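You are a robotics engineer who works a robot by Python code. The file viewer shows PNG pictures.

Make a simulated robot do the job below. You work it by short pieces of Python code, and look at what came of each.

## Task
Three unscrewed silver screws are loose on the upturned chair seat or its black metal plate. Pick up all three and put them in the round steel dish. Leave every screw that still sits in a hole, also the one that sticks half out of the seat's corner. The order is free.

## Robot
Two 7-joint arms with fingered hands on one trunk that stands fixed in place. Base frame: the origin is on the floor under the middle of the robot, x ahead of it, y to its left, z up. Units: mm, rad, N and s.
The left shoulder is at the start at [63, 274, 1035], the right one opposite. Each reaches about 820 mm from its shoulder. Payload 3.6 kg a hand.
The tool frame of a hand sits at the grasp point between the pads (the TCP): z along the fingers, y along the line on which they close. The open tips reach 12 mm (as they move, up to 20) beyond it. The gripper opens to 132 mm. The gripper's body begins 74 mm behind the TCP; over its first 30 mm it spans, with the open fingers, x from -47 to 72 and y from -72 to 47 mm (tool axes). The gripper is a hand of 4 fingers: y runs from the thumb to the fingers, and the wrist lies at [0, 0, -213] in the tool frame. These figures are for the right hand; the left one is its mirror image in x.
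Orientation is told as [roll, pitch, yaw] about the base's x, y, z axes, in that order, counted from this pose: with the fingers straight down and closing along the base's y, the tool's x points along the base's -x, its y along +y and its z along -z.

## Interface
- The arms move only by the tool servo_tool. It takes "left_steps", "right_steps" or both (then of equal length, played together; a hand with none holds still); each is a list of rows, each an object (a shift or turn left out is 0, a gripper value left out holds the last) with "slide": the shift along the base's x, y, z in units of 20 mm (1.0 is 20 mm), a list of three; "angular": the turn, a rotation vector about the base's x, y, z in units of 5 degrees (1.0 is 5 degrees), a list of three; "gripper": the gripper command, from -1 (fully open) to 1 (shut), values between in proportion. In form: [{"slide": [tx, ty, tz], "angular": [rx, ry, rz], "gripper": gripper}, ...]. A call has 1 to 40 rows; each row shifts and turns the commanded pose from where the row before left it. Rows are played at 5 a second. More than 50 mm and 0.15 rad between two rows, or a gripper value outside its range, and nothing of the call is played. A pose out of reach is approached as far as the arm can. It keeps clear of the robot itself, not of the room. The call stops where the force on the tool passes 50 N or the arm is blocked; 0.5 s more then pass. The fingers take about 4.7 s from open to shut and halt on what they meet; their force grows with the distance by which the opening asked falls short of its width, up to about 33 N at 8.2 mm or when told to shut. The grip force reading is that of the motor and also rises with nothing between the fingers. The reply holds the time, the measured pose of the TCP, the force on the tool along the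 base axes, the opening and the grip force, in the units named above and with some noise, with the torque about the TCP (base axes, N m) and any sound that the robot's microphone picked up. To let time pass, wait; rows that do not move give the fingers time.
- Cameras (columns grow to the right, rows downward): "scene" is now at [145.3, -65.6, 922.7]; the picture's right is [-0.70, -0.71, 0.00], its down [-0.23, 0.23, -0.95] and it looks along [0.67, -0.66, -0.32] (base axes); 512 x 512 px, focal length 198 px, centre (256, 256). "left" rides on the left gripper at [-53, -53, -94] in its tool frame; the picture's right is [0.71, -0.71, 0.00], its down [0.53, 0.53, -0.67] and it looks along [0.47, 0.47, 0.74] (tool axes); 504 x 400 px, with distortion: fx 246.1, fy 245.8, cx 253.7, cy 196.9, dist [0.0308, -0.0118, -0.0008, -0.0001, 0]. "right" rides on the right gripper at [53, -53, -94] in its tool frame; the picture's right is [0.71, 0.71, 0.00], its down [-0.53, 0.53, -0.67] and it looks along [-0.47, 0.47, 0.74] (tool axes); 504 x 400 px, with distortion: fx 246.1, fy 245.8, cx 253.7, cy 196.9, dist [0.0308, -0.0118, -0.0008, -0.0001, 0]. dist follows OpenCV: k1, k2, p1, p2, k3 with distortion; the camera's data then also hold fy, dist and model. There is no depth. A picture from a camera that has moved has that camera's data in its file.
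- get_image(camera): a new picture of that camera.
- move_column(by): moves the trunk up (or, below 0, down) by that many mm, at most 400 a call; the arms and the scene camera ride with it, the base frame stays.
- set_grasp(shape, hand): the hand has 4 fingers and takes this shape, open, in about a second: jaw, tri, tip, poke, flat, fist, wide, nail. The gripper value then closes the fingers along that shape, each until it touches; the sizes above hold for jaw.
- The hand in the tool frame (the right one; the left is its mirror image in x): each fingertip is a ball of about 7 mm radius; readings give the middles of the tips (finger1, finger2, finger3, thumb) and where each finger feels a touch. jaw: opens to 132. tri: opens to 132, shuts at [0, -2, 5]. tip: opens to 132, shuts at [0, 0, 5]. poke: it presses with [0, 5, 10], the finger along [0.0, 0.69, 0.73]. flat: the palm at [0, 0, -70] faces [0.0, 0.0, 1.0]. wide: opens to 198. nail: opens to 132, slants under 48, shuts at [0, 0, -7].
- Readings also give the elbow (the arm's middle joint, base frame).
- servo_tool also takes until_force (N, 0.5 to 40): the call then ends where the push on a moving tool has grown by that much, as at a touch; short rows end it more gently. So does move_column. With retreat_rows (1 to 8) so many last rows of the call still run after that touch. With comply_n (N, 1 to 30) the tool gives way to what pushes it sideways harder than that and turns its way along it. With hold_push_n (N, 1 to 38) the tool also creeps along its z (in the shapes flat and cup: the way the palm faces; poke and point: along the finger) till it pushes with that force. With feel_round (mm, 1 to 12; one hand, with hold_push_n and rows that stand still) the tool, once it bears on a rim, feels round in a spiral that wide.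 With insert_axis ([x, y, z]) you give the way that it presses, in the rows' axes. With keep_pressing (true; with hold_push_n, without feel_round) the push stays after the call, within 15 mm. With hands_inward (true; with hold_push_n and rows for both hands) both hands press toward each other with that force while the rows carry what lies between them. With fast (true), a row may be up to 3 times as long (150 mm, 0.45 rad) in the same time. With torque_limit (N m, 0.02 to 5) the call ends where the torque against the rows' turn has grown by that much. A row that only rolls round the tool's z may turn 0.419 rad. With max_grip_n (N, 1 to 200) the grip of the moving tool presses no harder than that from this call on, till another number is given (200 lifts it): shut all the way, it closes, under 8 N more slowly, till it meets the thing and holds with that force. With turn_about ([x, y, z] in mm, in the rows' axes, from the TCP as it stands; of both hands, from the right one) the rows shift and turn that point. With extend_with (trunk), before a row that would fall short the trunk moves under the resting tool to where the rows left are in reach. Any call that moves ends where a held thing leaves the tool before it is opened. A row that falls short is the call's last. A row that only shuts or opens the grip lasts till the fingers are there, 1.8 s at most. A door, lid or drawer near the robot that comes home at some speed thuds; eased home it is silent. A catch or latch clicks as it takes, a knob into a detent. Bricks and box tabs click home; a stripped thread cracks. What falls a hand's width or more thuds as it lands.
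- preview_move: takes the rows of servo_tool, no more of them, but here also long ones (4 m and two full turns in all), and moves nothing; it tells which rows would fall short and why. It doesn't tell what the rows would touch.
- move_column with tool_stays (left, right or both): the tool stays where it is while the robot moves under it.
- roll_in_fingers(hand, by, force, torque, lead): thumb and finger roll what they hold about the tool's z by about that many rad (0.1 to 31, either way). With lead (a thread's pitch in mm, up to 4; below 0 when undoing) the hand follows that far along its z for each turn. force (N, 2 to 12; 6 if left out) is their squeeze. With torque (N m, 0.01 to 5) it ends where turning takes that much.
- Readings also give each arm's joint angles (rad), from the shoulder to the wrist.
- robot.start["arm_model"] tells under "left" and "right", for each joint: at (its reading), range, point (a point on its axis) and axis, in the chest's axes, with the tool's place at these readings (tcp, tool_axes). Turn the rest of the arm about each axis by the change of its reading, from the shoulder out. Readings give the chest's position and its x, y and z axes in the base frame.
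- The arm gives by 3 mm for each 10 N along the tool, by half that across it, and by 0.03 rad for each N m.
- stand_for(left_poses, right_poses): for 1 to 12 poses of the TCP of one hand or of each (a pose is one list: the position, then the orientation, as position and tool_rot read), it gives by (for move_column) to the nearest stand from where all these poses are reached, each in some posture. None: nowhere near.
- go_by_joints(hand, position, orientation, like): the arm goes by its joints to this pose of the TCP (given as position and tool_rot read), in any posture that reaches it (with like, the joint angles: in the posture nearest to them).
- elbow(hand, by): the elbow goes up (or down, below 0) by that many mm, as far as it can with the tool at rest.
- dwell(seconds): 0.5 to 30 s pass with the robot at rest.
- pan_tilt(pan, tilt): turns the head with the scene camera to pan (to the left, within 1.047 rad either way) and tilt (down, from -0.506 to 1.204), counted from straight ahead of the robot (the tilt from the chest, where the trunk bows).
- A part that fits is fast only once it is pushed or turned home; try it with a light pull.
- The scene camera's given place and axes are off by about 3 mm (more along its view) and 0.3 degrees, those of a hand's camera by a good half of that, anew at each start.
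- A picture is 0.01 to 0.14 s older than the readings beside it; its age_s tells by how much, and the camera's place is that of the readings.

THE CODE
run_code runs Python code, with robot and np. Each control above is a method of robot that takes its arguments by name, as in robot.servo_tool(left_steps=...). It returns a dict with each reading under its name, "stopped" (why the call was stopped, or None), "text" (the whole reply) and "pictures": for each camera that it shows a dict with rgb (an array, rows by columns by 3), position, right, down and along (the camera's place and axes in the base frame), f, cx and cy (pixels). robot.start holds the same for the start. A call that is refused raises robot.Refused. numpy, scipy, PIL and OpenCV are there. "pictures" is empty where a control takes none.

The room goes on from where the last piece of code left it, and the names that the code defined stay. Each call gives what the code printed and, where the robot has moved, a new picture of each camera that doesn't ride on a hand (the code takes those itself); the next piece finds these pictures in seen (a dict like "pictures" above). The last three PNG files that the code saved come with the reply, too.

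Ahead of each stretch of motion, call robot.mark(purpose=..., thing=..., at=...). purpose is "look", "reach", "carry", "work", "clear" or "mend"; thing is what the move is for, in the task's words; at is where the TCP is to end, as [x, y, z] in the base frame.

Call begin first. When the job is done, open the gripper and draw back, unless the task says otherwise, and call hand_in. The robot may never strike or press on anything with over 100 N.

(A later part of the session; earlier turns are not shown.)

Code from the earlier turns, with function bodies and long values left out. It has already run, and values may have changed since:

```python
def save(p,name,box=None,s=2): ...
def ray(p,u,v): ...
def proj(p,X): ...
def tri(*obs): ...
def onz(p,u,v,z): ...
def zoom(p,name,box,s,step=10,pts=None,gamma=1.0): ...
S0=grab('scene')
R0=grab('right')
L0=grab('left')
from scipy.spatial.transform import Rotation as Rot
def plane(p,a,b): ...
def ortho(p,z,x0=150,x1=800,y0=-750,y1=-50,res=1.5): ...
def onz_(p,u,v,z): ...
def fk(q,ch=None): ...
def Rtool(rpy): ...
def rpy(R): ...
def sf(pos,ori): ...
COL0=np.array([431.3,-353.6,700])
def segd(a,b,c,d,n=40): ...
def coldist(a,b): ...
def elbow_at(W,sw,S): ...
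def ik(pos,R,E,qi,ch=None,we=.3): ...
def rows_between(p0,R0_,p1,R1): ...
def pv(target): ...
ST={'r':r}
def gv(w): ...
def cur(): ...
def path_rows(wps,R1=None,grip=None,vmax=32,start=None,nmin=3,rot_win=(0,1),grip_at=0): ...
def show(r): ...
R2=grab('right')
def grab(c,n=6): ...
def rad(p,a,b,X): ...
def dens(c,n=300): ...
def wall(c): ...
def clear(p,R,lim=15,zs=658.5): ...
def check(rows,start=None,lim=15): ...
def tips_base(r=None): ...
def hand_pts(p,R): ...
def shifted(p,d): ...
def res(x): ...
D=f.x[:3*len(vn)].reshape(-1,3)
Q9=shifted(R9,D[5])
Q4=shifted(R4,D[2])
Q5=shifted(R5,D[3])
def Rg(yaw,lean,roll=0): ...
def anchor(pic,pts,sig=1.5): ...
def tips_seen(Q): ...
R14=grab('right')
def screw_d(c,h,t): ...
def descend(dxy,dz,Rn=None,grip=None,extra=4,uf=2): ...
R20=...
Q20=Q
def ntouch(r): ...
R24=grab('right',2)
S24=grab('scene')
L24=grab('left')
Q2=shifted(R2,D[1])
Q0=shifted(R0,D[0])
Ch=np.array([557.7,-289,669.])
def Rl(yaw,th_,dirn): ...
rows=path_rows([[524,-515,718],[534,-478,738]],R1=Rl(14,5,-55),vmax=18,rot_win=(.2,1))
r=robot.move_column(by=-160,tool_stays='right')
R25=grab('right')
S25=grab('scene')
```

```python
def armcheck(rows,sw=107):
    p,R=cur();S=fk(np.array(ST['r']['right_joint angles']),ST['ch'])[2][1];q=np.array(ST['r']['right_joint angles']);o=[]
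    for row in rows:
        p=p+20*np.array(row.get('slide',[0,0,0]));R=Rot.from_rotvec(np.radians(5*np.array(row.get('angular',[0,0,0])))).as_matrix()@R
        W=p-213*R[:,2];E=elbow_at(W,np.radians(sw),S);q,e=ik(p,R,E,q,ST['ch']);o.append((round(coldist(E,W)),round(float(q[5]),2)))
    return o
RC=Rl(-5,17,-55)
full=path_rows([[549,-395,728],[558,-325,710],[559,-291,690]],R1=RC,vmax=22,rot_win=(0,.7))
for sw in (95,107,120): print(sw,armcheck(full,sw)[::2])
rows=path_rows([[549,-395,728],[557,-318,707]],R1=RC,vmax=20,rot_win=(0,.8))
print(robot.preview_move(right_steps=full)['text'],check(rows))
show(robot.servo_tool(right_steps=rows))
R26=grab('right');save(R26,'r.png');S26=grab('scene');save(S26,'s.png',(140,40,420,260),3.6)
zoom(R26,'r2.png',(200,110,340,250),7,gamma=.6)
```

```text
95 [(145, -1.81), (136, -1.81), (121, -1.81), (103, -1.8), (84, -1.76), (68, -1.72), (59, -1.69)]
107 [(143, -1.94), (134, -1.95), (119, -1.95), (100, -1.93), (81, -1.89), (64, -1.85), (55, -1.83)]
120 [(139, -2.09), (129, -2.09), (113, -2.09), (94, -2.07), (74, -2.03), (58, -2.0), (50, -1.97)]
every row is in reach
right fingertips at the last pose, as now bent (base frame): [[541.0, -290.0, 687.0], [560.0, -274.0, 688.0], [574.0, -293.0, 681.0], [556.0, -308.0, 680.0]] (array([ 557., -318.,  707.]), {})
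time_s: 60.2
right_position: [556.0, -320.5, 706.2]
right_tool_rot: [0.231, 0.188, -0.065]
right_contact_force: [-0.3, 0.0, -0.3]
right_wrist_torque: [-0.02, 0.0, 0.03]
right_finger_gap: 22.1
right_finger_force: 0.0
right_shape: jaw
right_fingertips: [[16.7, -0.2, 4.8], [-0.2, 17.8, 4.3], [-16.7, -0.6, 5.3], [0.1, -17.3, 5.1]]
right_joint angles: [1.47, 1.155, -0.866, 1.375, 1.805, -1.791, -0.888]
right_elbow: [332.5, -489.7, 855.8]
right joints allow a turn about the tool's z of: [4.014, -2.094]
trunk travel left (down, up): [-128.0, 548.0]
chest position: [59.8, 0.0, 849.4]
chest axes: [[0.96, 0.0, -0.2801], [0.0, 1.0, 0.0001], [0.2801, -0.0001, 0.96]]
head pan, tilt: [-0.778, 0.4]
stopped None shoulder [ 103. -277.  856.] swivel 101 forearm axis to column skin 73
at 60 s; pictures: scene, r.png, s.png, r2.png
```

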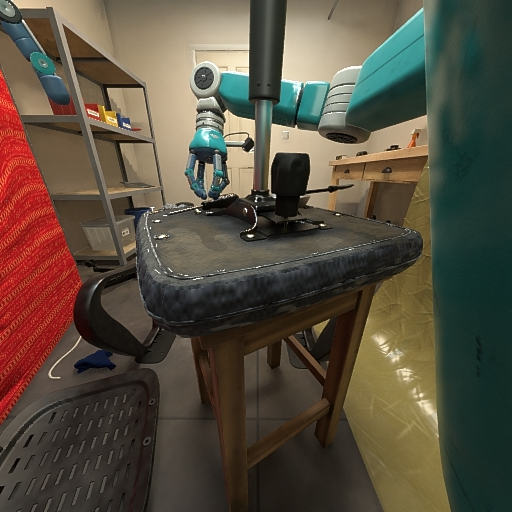

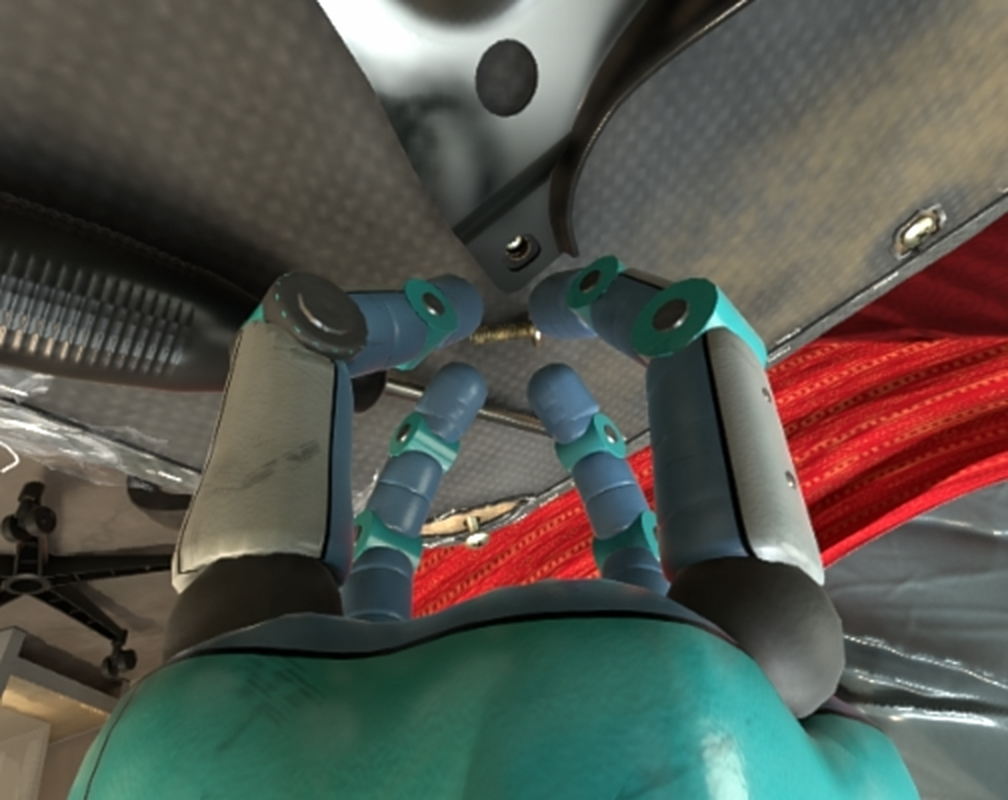

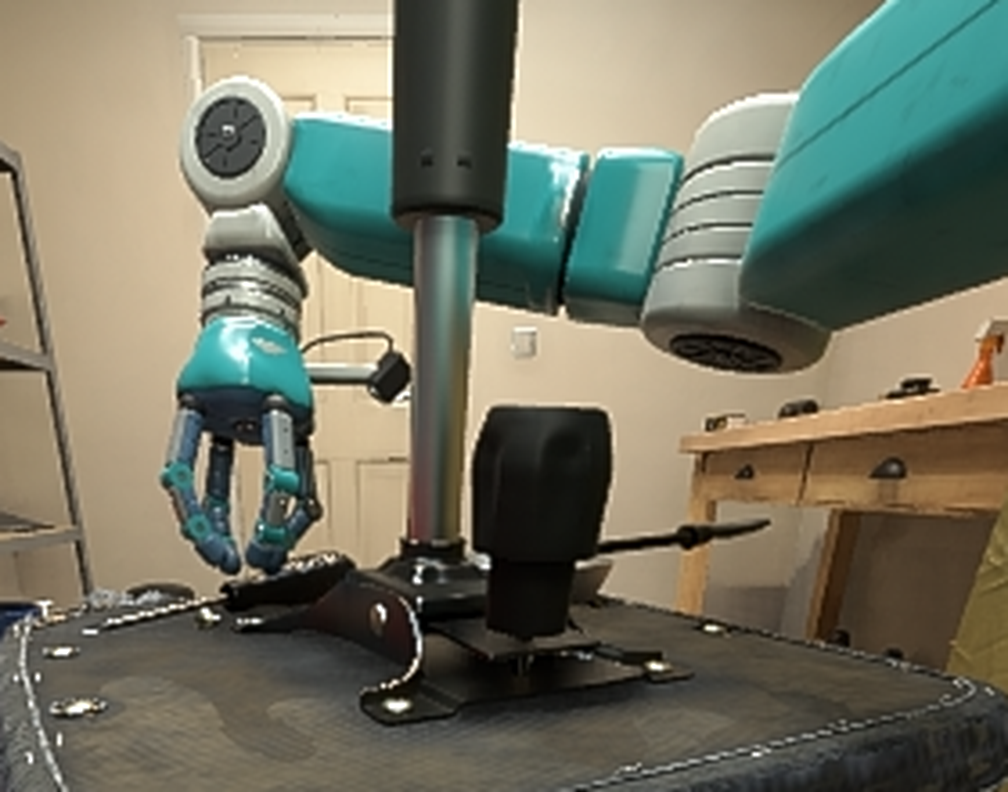

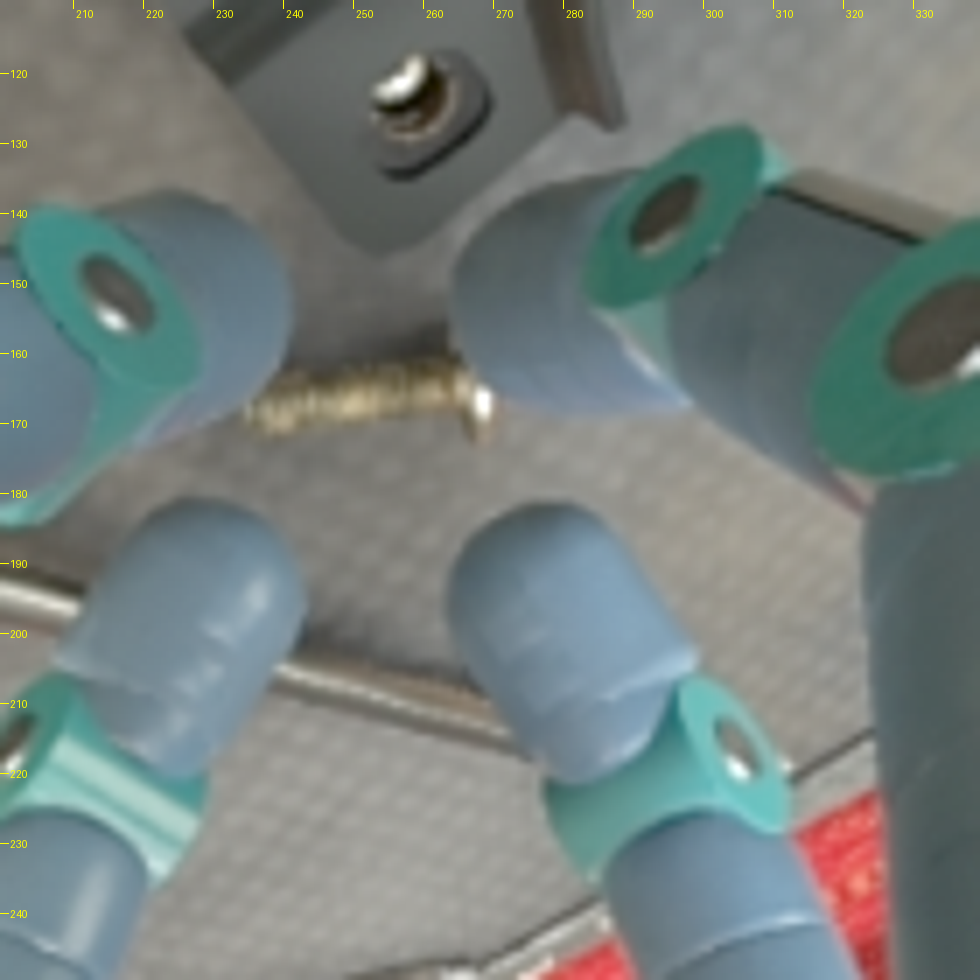

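```python
q=np.array(ST['r']['right_joint angles']);_,Rt,pts=fk(q,ST['ch']);E,W=pts[4],pts[5];ax=(W-E)/np.linalg.norm(W-E)
side=np.cross(Rt[:,2],ax);side/=np.linalg.norm(side);upv=np.cross(side,ax)
for X,Y in ((370,117),(370,273),(520,146),(520,308),(330,114),(330,262)):
    o,d=ray(S26,140+X/3.6,40+Y/3.6);n=np.cross(d,ax);n/=np.linalg.norm(n);dist=n@(o-E)
    print((X,Y),round(dist,1),'normal side/up',round(n@side,2),round(n@upv,2))
print('Chead',tri((Q2,323.4,212.8),(Q4,262.5,233.3),(R20,257.3,272.3),(R26,267.7,163.5)),onz(R26,267.7,163.5,665))
print('Ctip',tri((Q0,185,199.7),(Q2,306,211),(Q4,241,224),(R20,235,265.5),(R26,235.5,166.5)),onz(R26,235.5,166.5,662))
print('tab hole',tri((Q2,324.3,195.7),(R20,266.8,252.5),(R26,260.5,126)),tri((Q2,324.3,195.7),(R26,260.5,126),(S0,213,296)))
print('tab corner',[onz(R26,u,v,662) for u,v in ((247,142),(254,146),(262,142),(279,127),(287,128))])
print('shaft',onz(R26,243,206.5,666),onz(R26,272,214,665),onz(R26,193,193,670))
print('col bottom',tri((S26,264.3,99.5),(R0,196.5,220)),tri((S26,264.3,99.5),(R0,196.5,220),(S0,261,227)))
```

```text
(370, 117) 34.1 normal side/up -0.57 0.82
(370, 273) -35.8 normal side/up -0.45 0.9
(520, 146) 32.2 normal side/up -0.56 0.83
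(520, 308) -38.4 normal side/up -0.44 0.9
(330, 114) 32.7 normal side/up -0.56 0.83
(330, 262) -34.3 normal side/up -0.45 0.89
Chead (array([ 558.1, -287.3,  662.2]), [0.8, 0.3, 0.5, 0.5]) [ 556.8 -290.2  665. ]
Ctip (array([ 571.4, -307.2,  663.6]), [0.8, 0.6, 0.4, 0.6, 1.3]) [ 570.8 -306.8  662. ]
tab hole (array([ 540.5, -308.9,  658.8]), [0.4, 0.3, 0.3]) (array([ 542.7, -305. ,  656. ]), [0.9, 2.6, 3.5])
tab corner [array([ 552.3, -311.5,  662. ]), array([ 552.2, -305.6,  662. ]), array([ 547.3, -302.8,  662. ]), array([ 533.6, -300.1,  662. ]), array([ 531.2, -294.8,  662. ])]
shaft [ 595.7 -281.7  666. ] [ 593.1 -251.6  665. ] [ 597.1 -324.4  670. ]
col bottom (array([ 417.3, -349.7,  854.9]), [1.2, 1.2]) (array([ 417.5, -348.6,  852.4]), [3.1, 1.4, 3.2])
at 60 s; pictures: none, as the robot has not moved
```

```python
RC=Rl(-3,15,-52)
tar=np.array([558,-289,681.])-5*RC[:,2]
rows=path_rows([(cur()[0]+tar)/2+[0,3,3],tar],R1=RC,grip=gv(18),vmax=8)
print(armcheck(rows,101),check(rows))
show(robot.servo_tool(right_steps=rows,until_force=4))
R27=grab('right');save(R27,'r.png');S27=grab('scene');save(S27,'s.png',(140,40,420,260),3.6)
zoom(R27,'r2.png',(190,90,330,230),7,gamma=.6);print(tips_base().round(1))
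```

```text
[(71, -1.79), (69, -1.79), (65, -1.78), (61, -1.78), (57, -1.77), (55, -1.76), (53, -1.76), (52, -1.76)] (array([ 558.8, -290. ,  685.8]), {'idle3-driver': (8.6, 7), 'idle3-seat': (11.3, 7)})
time_s: 62.5
right_position: [559.0, -287.2, 685.8]
right_tool_rot: [0.2, 0.169, -0.036]
right_contact_force: [-0.1, 0.5, -0.3]
right_wrist_torque: [0.02, -0.02, 0.05]
right_finger_gap: 17.7
right_finger_force: 0.0
right_shape: jaw
right_fingertips: [[15.9, -0.1, 5.4], [0.4, 15.3, 5.0], [-15.4, 0.2, 5.5], [0.8, -14.7, 4.8]]
right_joint angles: [1.47, 1.087, -0.892, 1.417, 1.745, -1.756, -0.841]
right_elbow: [345.2, -472.4, 841.3]
right joints allow a turn about the tool's z of: [3.84, -2.094]
trunk travel left (down, up): [-128.0, 548.0]
chest position: [59.8, 0.1, 849.4]
chest axes: [[0.9599, 0.0, -0.2802], [0.0, 1.0, 0.0], [0.2802, 0.0, 0.9599]]
head pan, tilt: [-0.778, 0.4]
stopped None shoulder [ 103. -277.  856.] swivel 101 forearm axis to column skin 51
[[ 542.5 -285.6  683.2]
 [ 558.9 -271.2  684. ]
 [ 573.3 -286.4  677.9]
 [ 556.4 -300.6  678.4]]
at 62 s; pictures: scene, r.png, s.png, r2.png
```

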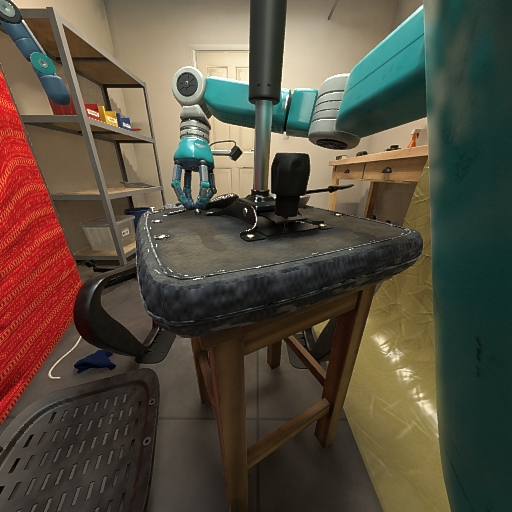

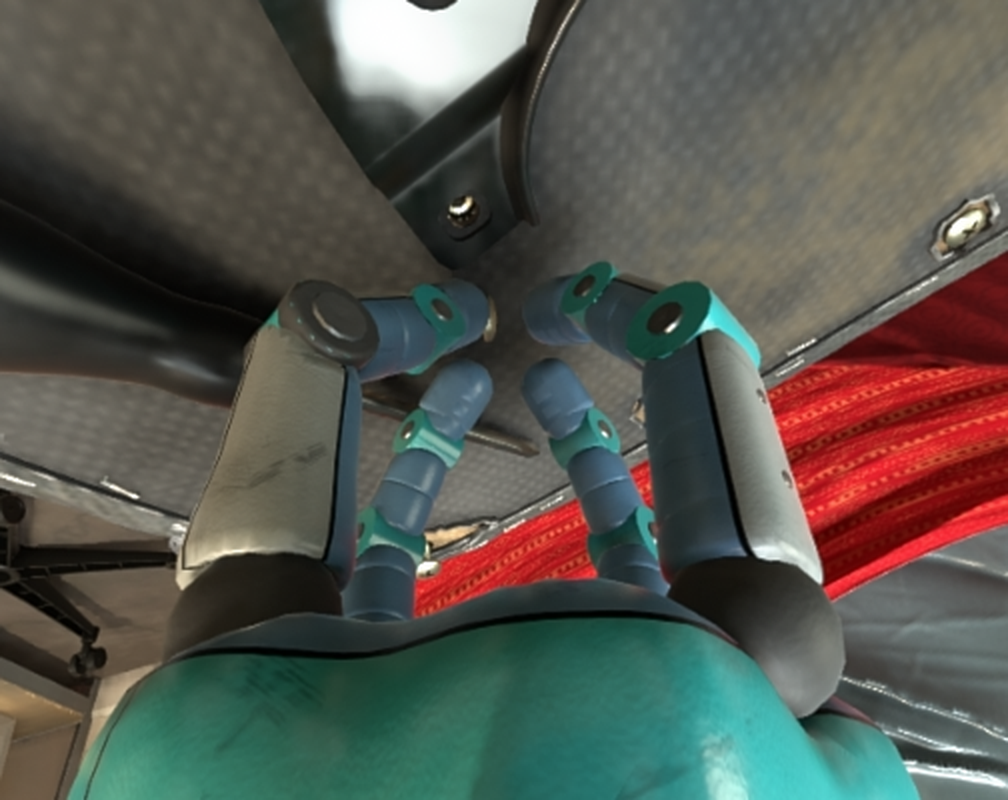

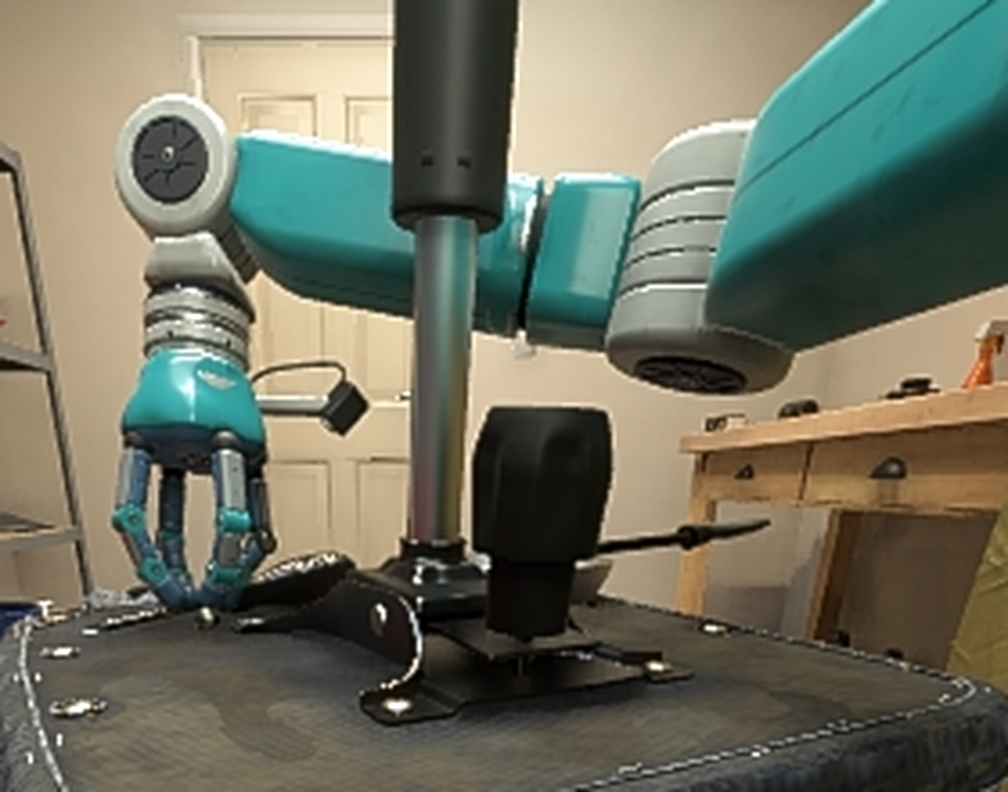

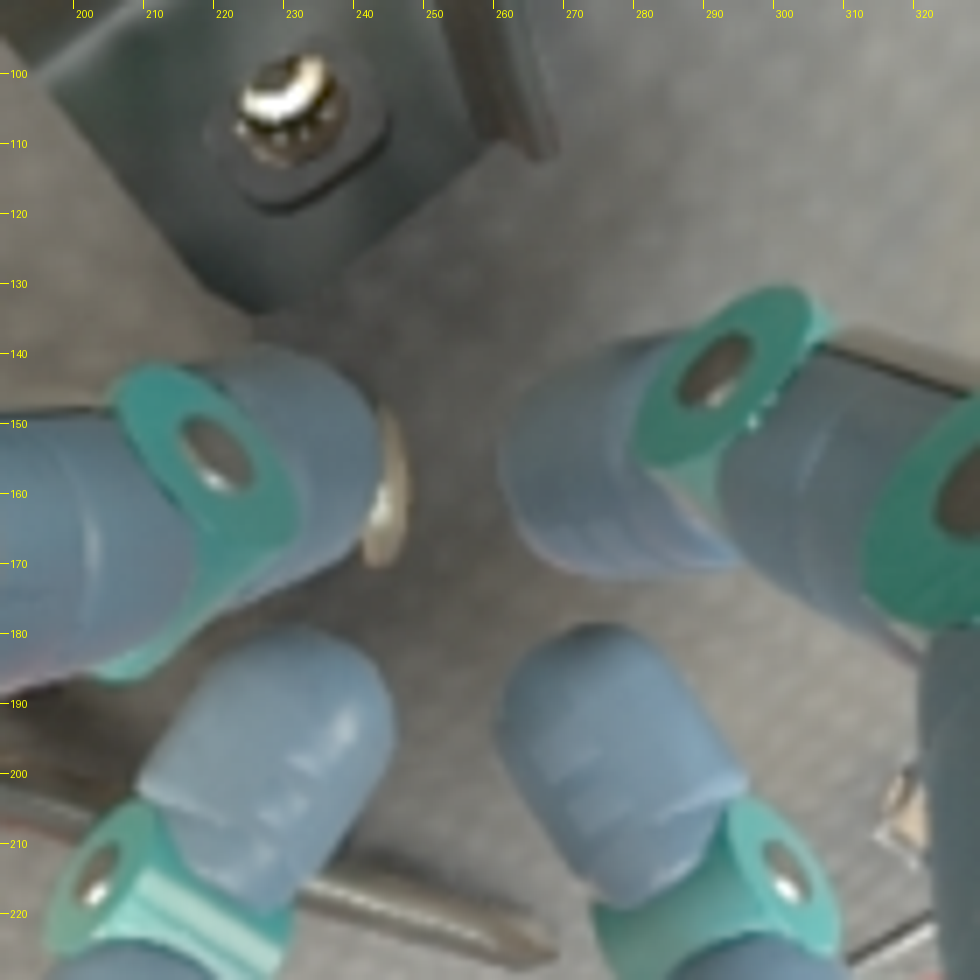

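```python
Q=R27;T=tips_seen(Q);print(T.round(1),T.mean(0).round(1),proj(Q,T).round(1))
print('head',tri((R26,267.7,163.5),(R27,244.3,158.7)),[onz(Q,244.3,158.7,z) for z in (663,664.5,666)])
print('tab hole',tri((R26,260.5,126),(R27,232,107.5)),tri((R20,266.8,252.5),(R27,232,107.5)))
print('corner',[onz(Q,u,v,660.5) for u,v in ((218,129),(225,134.5),(235,132),(245,122))])
h=onz(Q,244.3,158.7,664.3)
e=h[:2]+np.array([.4,.4])-T.mean(0)[:2];print(e)
if np.abs(e).max()<3:
    descend(e,T[:,2].min()-667,extra=5)
    R28=grab('right');print(tips_base().round(1))
    zoom(R28,'r2.png',(190,90,330,230),7,gamma=.6);save(grab('scene'),'s.png',(150,150,270,240),8)
```

```text
[[ 542.9 -287.9  682.2]
 [ 559.3 -273.5  683. ]
 [ 573.8 -288.7  676.9]
 [ 556.9 -302.8  677.4]] [ 558.2 -288.2  679.9] [[275.3 155.9]
 [272.8 191.5]
 [231.8 191.6]
 [230.9 157.3]]
head (array([ 558.7, -287.6,  662.3]), [0.9, 0.9]) [array([ 559.3, -287.7,  663. ]), array([ 558.8, -288.6,  664.5]), array([ 558.2, -289.6,  666. ])]
tab hole (array([ 540.4, -310.7,  661.7]), [0.8, 0.8]) (array([ 541.2, -309.2,  658.6]), [0.7, 0.7])
corner [array([ 554.1, -309.1,  660.5]), array([ 554.5, -304.4,  660.5]), array([ 550.5, -300.9,  660.5]), array([ 543.3, -300.1,  660.5])]
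[1.06654013 0.11599666]
time_s: 65.4
right_position: [559.6, -288.3, 675.5]
right_tool_rot: [0.2, 0.169, -0.036]
right_contact_force: [-0.6, 1.6, 2.7]
right_wrist_torque: [-0.05, 0.05, -0.01]
right_finger_gap: 18.8
right_finger_force: 0.0
right_shape: jaw
right_fingertips: [[15.9, -0.1, 5.4], [0.4, 15.3, 5.0], [-15.4, 0.2, 5.5], [-0.1, -14.1, 3.5]]
right_touch: [-, -, -, [3.6, -16.7, 10.0]]
right_joint angles: [1.452, 1.08, -0.895, 1.41, 1.731, -1.74, -0.852]
right_elbow: [345.6, -476.7, 837.2]
right joints allow a turn about the tool's z of: [3.84, -2.094]
trunk travel left (down, up): [-127.0, 549.0]
chest position: [59.6, 0.2, 849.5]
chest axes: [[0.96, 0.0, -0.2799], [0.0, 1.0, -0.0001], [0.2799, 0.0001, 0.96]]
head pan, tilt: [-0.778, 0.4]
stopped in row 12 (right hand): the force on the tool changed by as much as was asked; the commanded pose now lies on the row's line, as far along as the tool got
stopped stopped in row 12 (right hand): the force on the tool changed by as much as was asked; the commanded pose now lies on the row's line, as far along as the tool got shoulder [ 102. -277.  856.] swivel 101 forearm axis to column skin 51
[[ 543.1 -286.7  672.9]
 [ 559.5 -272.3  673.7]
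 [ 573.9 -287.5  667.6]
 [ 558.2 -301.4  669.3]]
at 65 s; pictures: scene, r2.png, s.png
```

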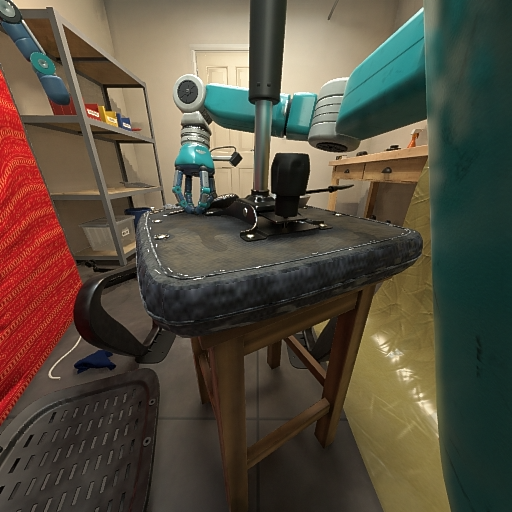

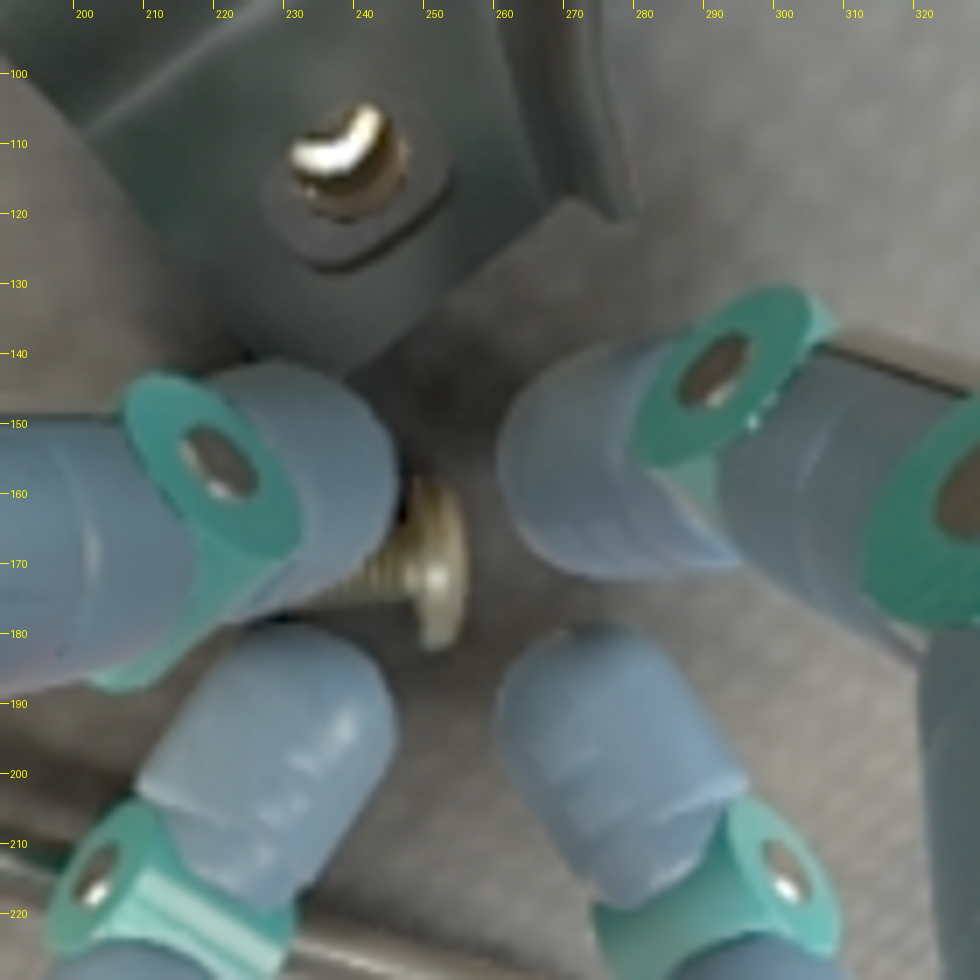

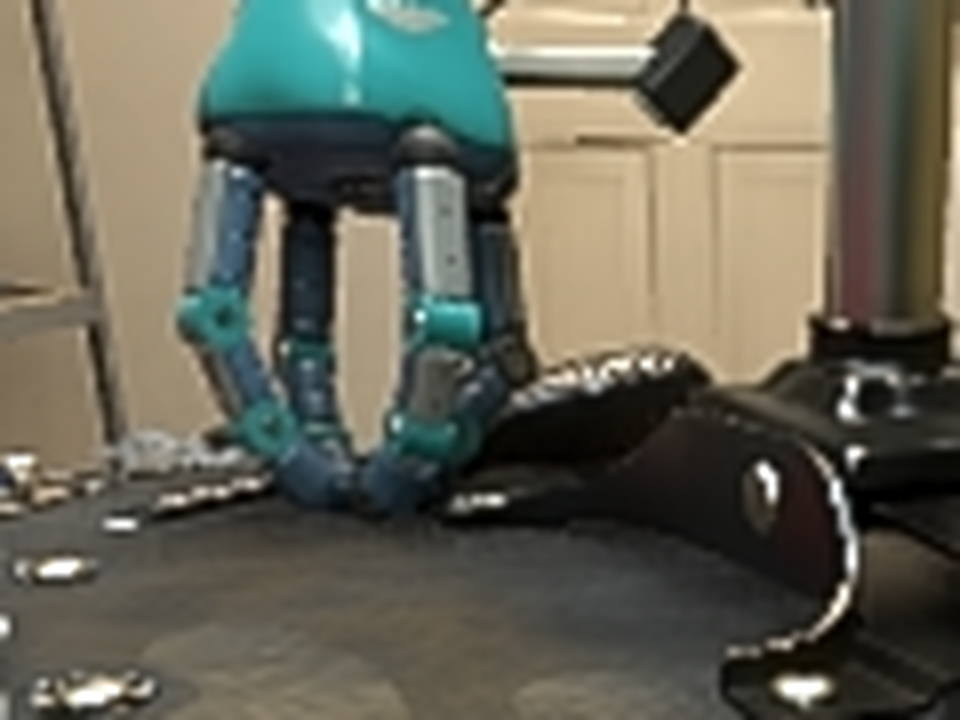

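```python
rows=[{'slide':[.3/20,.3/20,0],'gripper':gv(13)},{'slide':[0,0,-.3/20]}]+[{'slide':[0,0,-.5/20]}]*5
show(robot.servo_tool(right_steps=rows,until_force=2))
R29=grab('right');print(tips_base().round(1))
zoom(R29,'r2.png',(190,90,330,230),7,gamma=.6)
```

```text
time_s: 66.8
right_position: [561.3, -289.7, 676.3]
right_tool_rot: [0.2, 0.169, -0.036]
right_contact_force: [0.1, -1.0, 1.2]
right_wrist_torque: [-0.03, 0.01, 0.0]
right_finger_gap: 13.9
right_finger_force: 2.6
right_shape: jaw
right_fingertips: [[8.8, -0.2, 2.3], [0.1, 8.7, 4.3], [-10.4, 0.7, 3.7], [-0.4, -12.1, 4.7]]
right_joint angles: [1.454, 1.08, -0.895, 1.407, 1.731, -1.74, -0.853]
right_elbow: [347.7, -475.0, 840.0]
right joints allow a turn about the tool's z of: [3.84, -2.094]
trunk travel left (down, up): [-126.0, 549.0]
chest position: [59.8, 0.1, 849.4]
chest axes: [[0.96, 0.0, -0.2801], [0.0, 1.0, 0.0], [0.2801, 0.0, 0.96]]
head pan, tilt: [-0.778, 0.4]
stopped in row 3 (right hand): the held thing left the tool; the commanded pose is now the measured one
stopped stopped in row 3 (right hand): the held thing left the tool; the commanded pose is now the measured one shoulder [ 102. -277.  856.] swivel 101 forearm axis to column skin 51
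[[ 552.3 -289.1  675.5]
 [ 561.1 -280.3  673.9]
 [ 571.  -288.6  671.1]
 [ 560.1 -300.6  669.3]]
at 67 s; pictures: scene, r2.png
```

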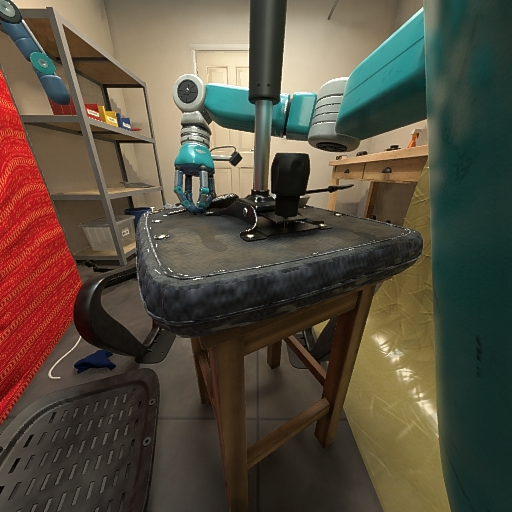

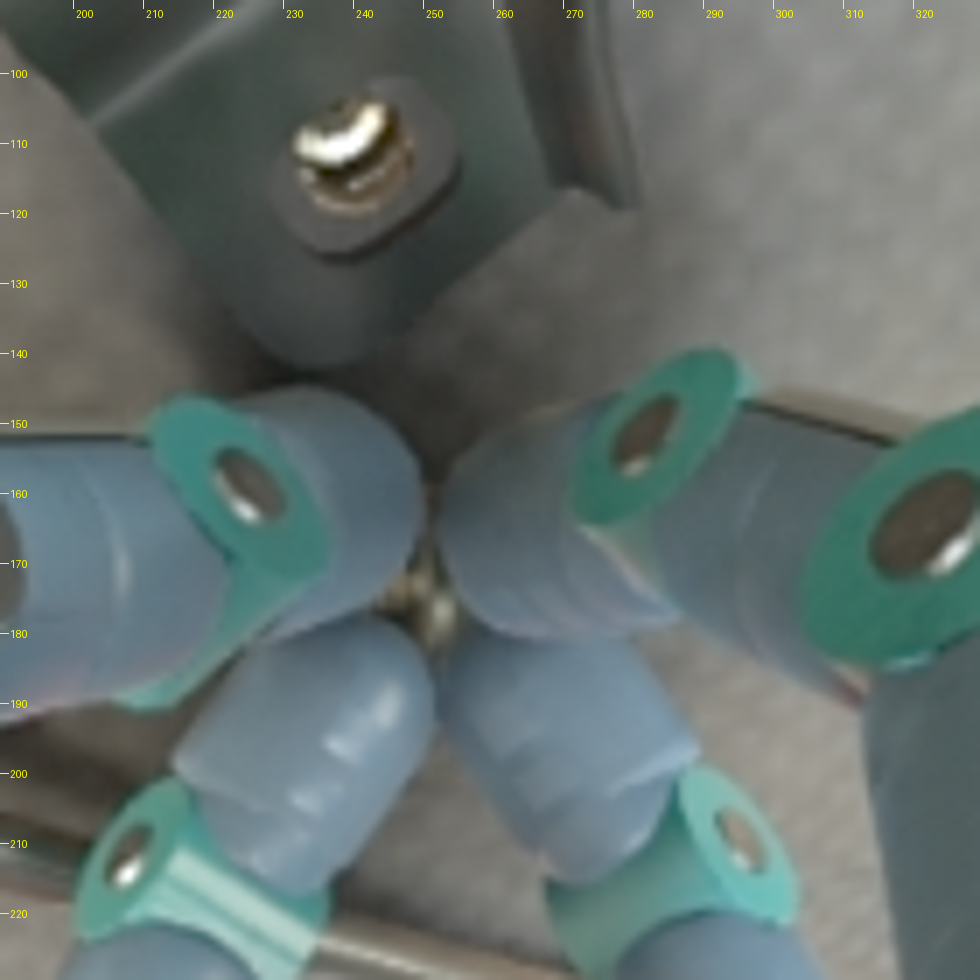

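```python
show(robot.dwell(seconds=.5))
R30=grab('right');print(tips_base().round(1))
zoom(R30,'r2.png',(190,90,330,230),7,gamma=.6)
```

```text
time_s: 67.3
right_position: [561.3, -289.7, 676.4]
right_tool_rot: [0.2, 0.169, -0.036]
right_contact_force: [0.3, 0.0, 0.5]
right_mean force: [-0.08, 0.02, 0.02]
right_wrist_torque: [-0.02, -0.02, 0.01]
right_finger_gap: 12.5
right_finger_force: 2.3
right_shape: jaw
right_fingertips: [[8.8, -0.2, 2.3], [0.1, 8.7, 4.3], [-10.4, 0.7, 3.7], [-0.2, -11.1, 4.4]]
right_touch: [-, -, [-5.8, -1.4, 7.5], [-3.7, -7.0, 7.3]]
right_joint angles: [1.454, 1.08, -0.895, 1.407, 1.731, -1.742, -0.853]
right_elbow: [347.7, -475.0, 840.0]
trunk travel left (down, up): [-126.0, 549.0]
chest position: [59.7, 0.1, 849.4]
chest axes: [[0.96, 0.0, -0.2801], [0.0, 1.0, 0.0], [0.2801, 0.0, 0.96]]
head pan, tilt: [-0.778, 0.4]
stopped None shoulder [ 102. -277.  856.] swivel 101 forearm axis to column skin 51
[[ 552.3 -289.1  675.6]
 [ 561.1 -280.3  674. ]
 [ 571.  -288.6  671.2]
 [ 560.  -299.7  669.9]]
at 67 s; pictures: scene, r2.png
```

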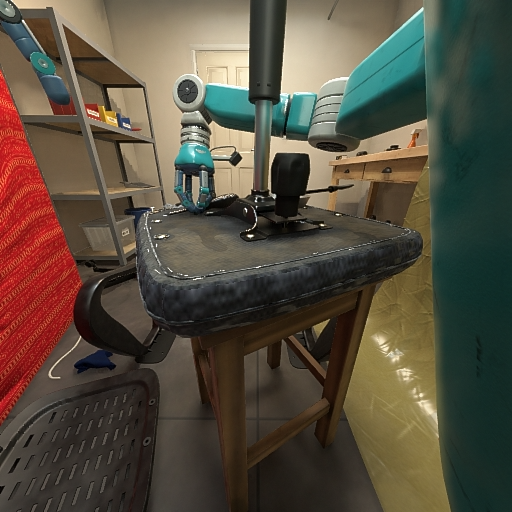

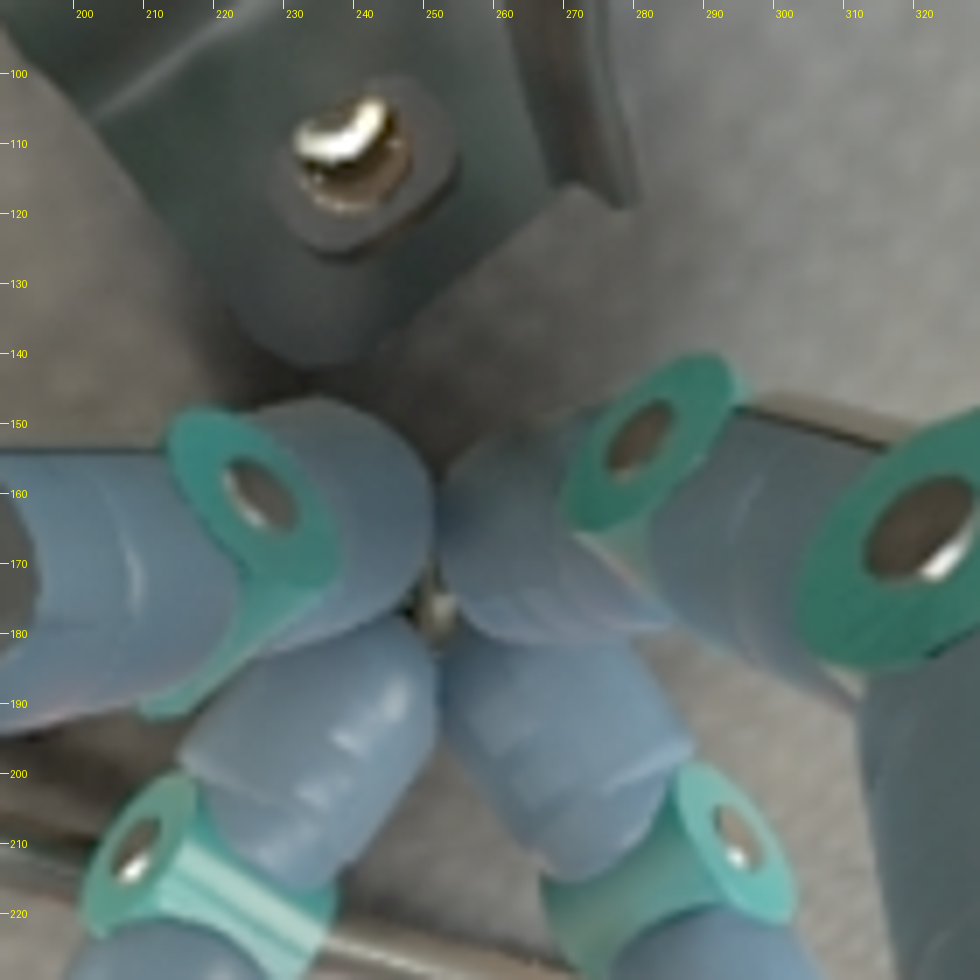

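```python
robot.mark(purpose='mend',thing='third loose silver screw',at=[562,-286,673])
show(robot.servo_tool(right_steps=[{'slide':[1/20,1.5/20,0]},{'slide':[1/20,1.5/20,0]},{'slide':[0,0,0]},{'gripper':gv(17)}]))
R31=grab('right');print(tips_base().round(1));zoom(R31,'r.png',(190,90,330,230),7,gamma=.6)
if ST['r']['stopped'] is None:
    show(robot.servo_tool(right_steps=[{'slide':[0,0,-.6/20]}]*7,until_force=2))
    R32=grab('right');print(tips_base().round(1));zoom(R32,'r2.png',(190,90,330,230),7,gamma=.6)
```

```text
time_s: 68.8
right_position: [562.5, -286.3, 675.4]
right_tool_rot: [0.2, 0.169, -0.036]
right_contact_force: [-0.5, 0.5, 0.0]
right_mean force: [-0.32, -0.16, 0.99]
right_wrist_torque: [0.01, 0.0, 0.0]
right_finger_gap: 17.2
right_finger_force: 0.1
right_shape: jaw
right_fingertips: [[15.0, 0.6, 5.4], [0.3, 14.4, 5.3], [-14.3, -0.6, 5.2], [-0.3, -14.5, 5.6]]
right_touch: [-, -, -, [-4.3, -15.6, 11.5]]
right_joint angles: [1.459, 1.07, -0.897, 1.398, 1.728, -1.742, -0.852]
right_elbow: [349.5, -471.6, 838.7]
right joints allow a turn about the tool's z of: [3.84, -2.094]
trunk travel left (down, up): [-126.0, 549.0]
chest position: [59.7, 0.1, 849.4]
chest axes: [[0.96, 0.0, -0.2801], [0.0, 1.0, 0.0], [0.2801, 0.0, 0.96]]
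head pan, tilt: [-0.778, 0.4]
stopped None shoulder [ 102. -277.  856.] swivel 101 forearm axis to column skin 50
[[ 546.9 -284.1  672.8]
 [ 562.4 -271.1  673.2]
 [ 575.7 -286.3  667.9]
 [ 560.9 -299.3  667.1]]
time_s: 70.1
right_position: [563.2, -286.2, 676.1]
right_tool_rot: [0.198, 0.167, -0.036]
right_contact_force: [1.6, -0.7, 3.1]
right_wrist_torque: [-0.05, -0.03, 0.02]
right_finger_gap: 15.6
right_finger_force: 0.1
right_shape: jaw
right_fingertips: [[15.0, 0.6, 5.4], [0.3, 14.4, 5.3], [-14.3, -0.6, 5.2], [0.1, -15.1, 6.2]]
right_touch: [-, -, -, [-4.4, -16.4, 12.8]]
right_joint angles: [1.459, 1.07, -0.897, 1.398, 1.726, -1.742, -0.852]
right_elbow: [349.5, -471.6, 838.7]
right joints allow a turn about the tool's z of: [3.84, -2.094]
trunk travel left (down, up): [-126.0, 549.0]
chest position: [59.6, 0.1, 849.5]
chest axes: [[0.96, 0.0, -0.2799], [0.0, 1.0, 0.0], [0.2799, 0.0, 0.96]]
head pan, tilt: [-0.778, 0.4]
stopped in row 4 (right hand): the force on the tool changed by as much as was asked; the commanded pose now lies on the row's line, as far along as the tool got
stopped stopped in row 4 (right hand): the force on the tool changed by as much as was asked; the commanded pose now lies on the row's line, as far along as the tool got shoulder [ 102. -277.  856.] swivel 101 forearm axis to column skin 50
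[[ 547.6 -284.   673.5]
 [ 563.1 -271.   673.8]
 [ 576.4 -286.2  668.6]
 [ 561.1 -299.7  667.2]]
at 70 s; pictures: scene, r.png, r2.png
```

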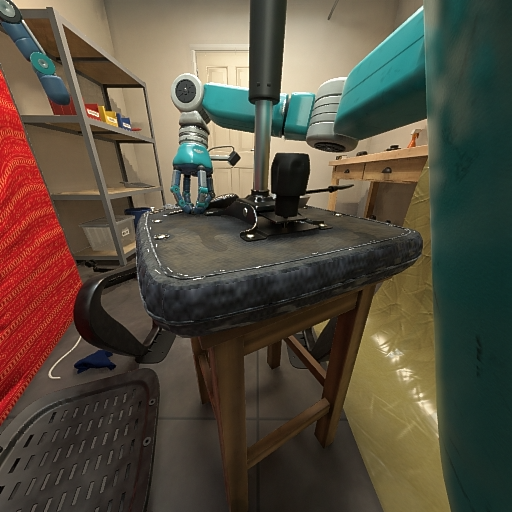

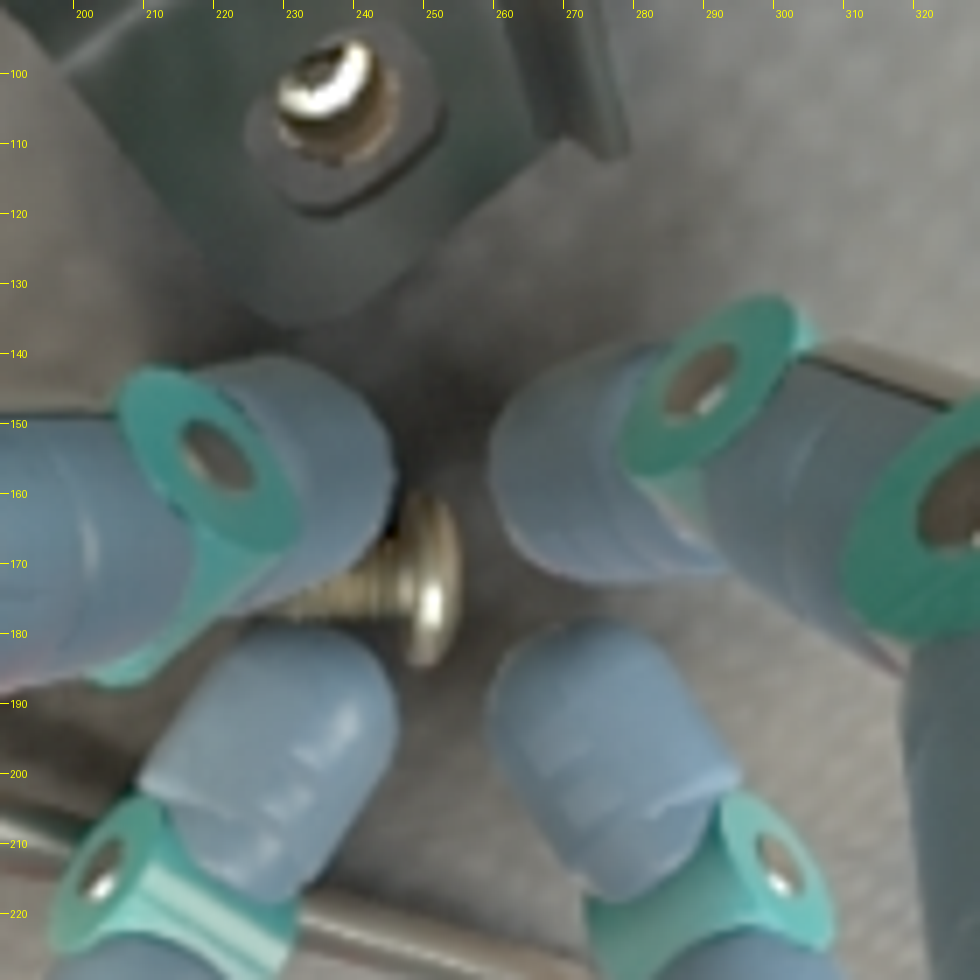

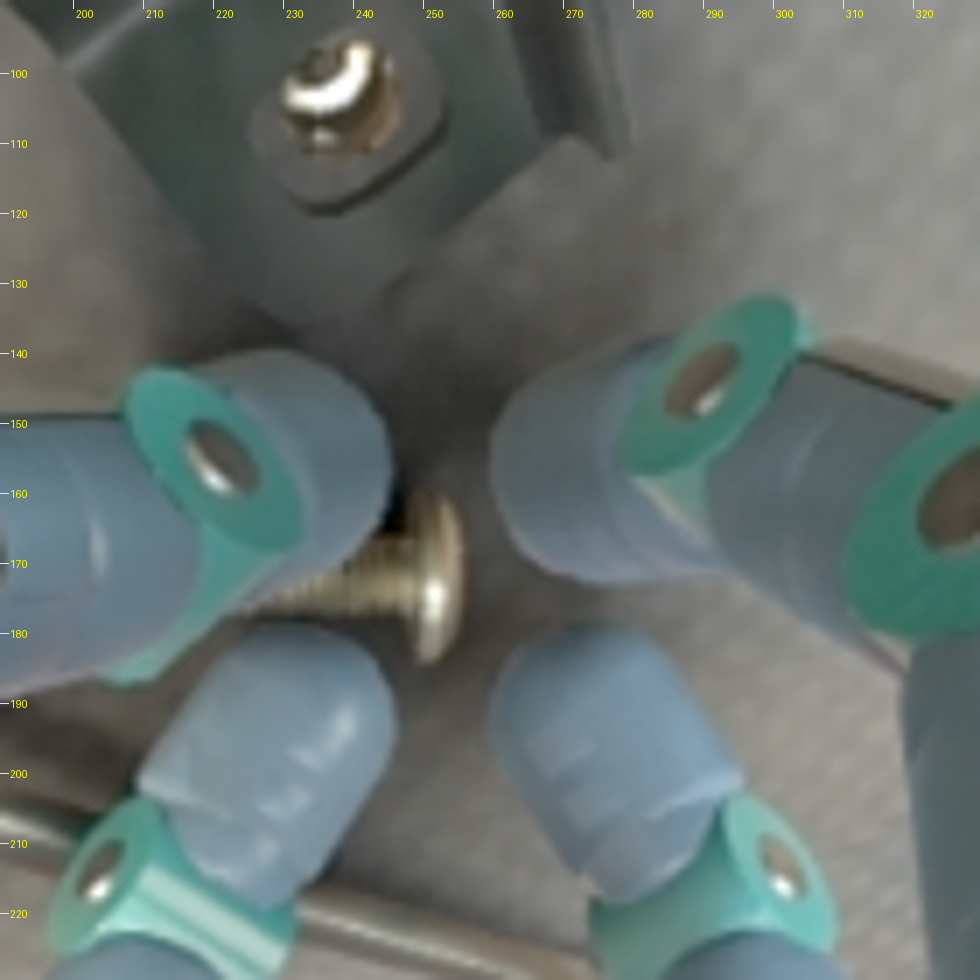

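```python
r=robot.servo_tool(right_steps=[{'gripper':1,'slide':[0,0,-.1/20]},{'gripper':1,'slide':[0,0,-.4/20]},{'gripper':1},{'gripper':1}],max_grip_n=4);show(r)
R33=grab('right',2);zoom(R33,'r.png',(190,90,330,230),7,gamma=.6);print(tips_base().round(1))
```

```text
time_s: 71.6
right_position: [563.3, -286.1, 675.6]
right_tool_rot: [0.2, 0.169, -0.036]
right_contact_force: [-1.7, -0.6, 3.2]
right_mean force: [-0.62, 0.08, 2.36]
right_wrist_torque: [-0.01, 0.0, 0.0]
right_finger_gap: 3.1
right_finger_force: 4.3
right_shape: jaw
right_fingertips: [[8.9, -0.2, 4.8], [-0.1, 7.7, 4.5], [-9.9, 0.3, 6.5], [0.5, -7.9, 6.0]]
right_touch: [[2.1, 0.3, 6.1], [-0.1, 3.7, 5.4], [-7.4, -2.0, 7.6], [-1.5, -5.5, 6.8]]
right_joint angles: [1.459, 1.068, -0.897, 1.396, 1.728, -1.742, -0.853]
right_elbow: [345.8, -470.2, 836.3]
right joints allow a turn about the tool's z of: [3.84, -2.094]
trunk travel left (down, up): [-126.0, 549.0]
chest position: [59.5, 0.1, 849.5]
chest axes: [[0.9601, 0.0, -0.2798], [0.0, 1.0, -0.0001], [0.2798, 0.0001, 0.9601]]
head pan, tilt: [-0.778, 0.4]
stopped None shoulder [ 102. -277.  856.] swivel 101 forearm axis to column skin 49
[[ 553.8 -285.   672.4]
 [ 563.2 -277.7  672.7]
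 [ 572.  -284.8  667.7]
 [ 561.3 -292.6  668.3]]
at 72 s; pictures: scene, r.png
```

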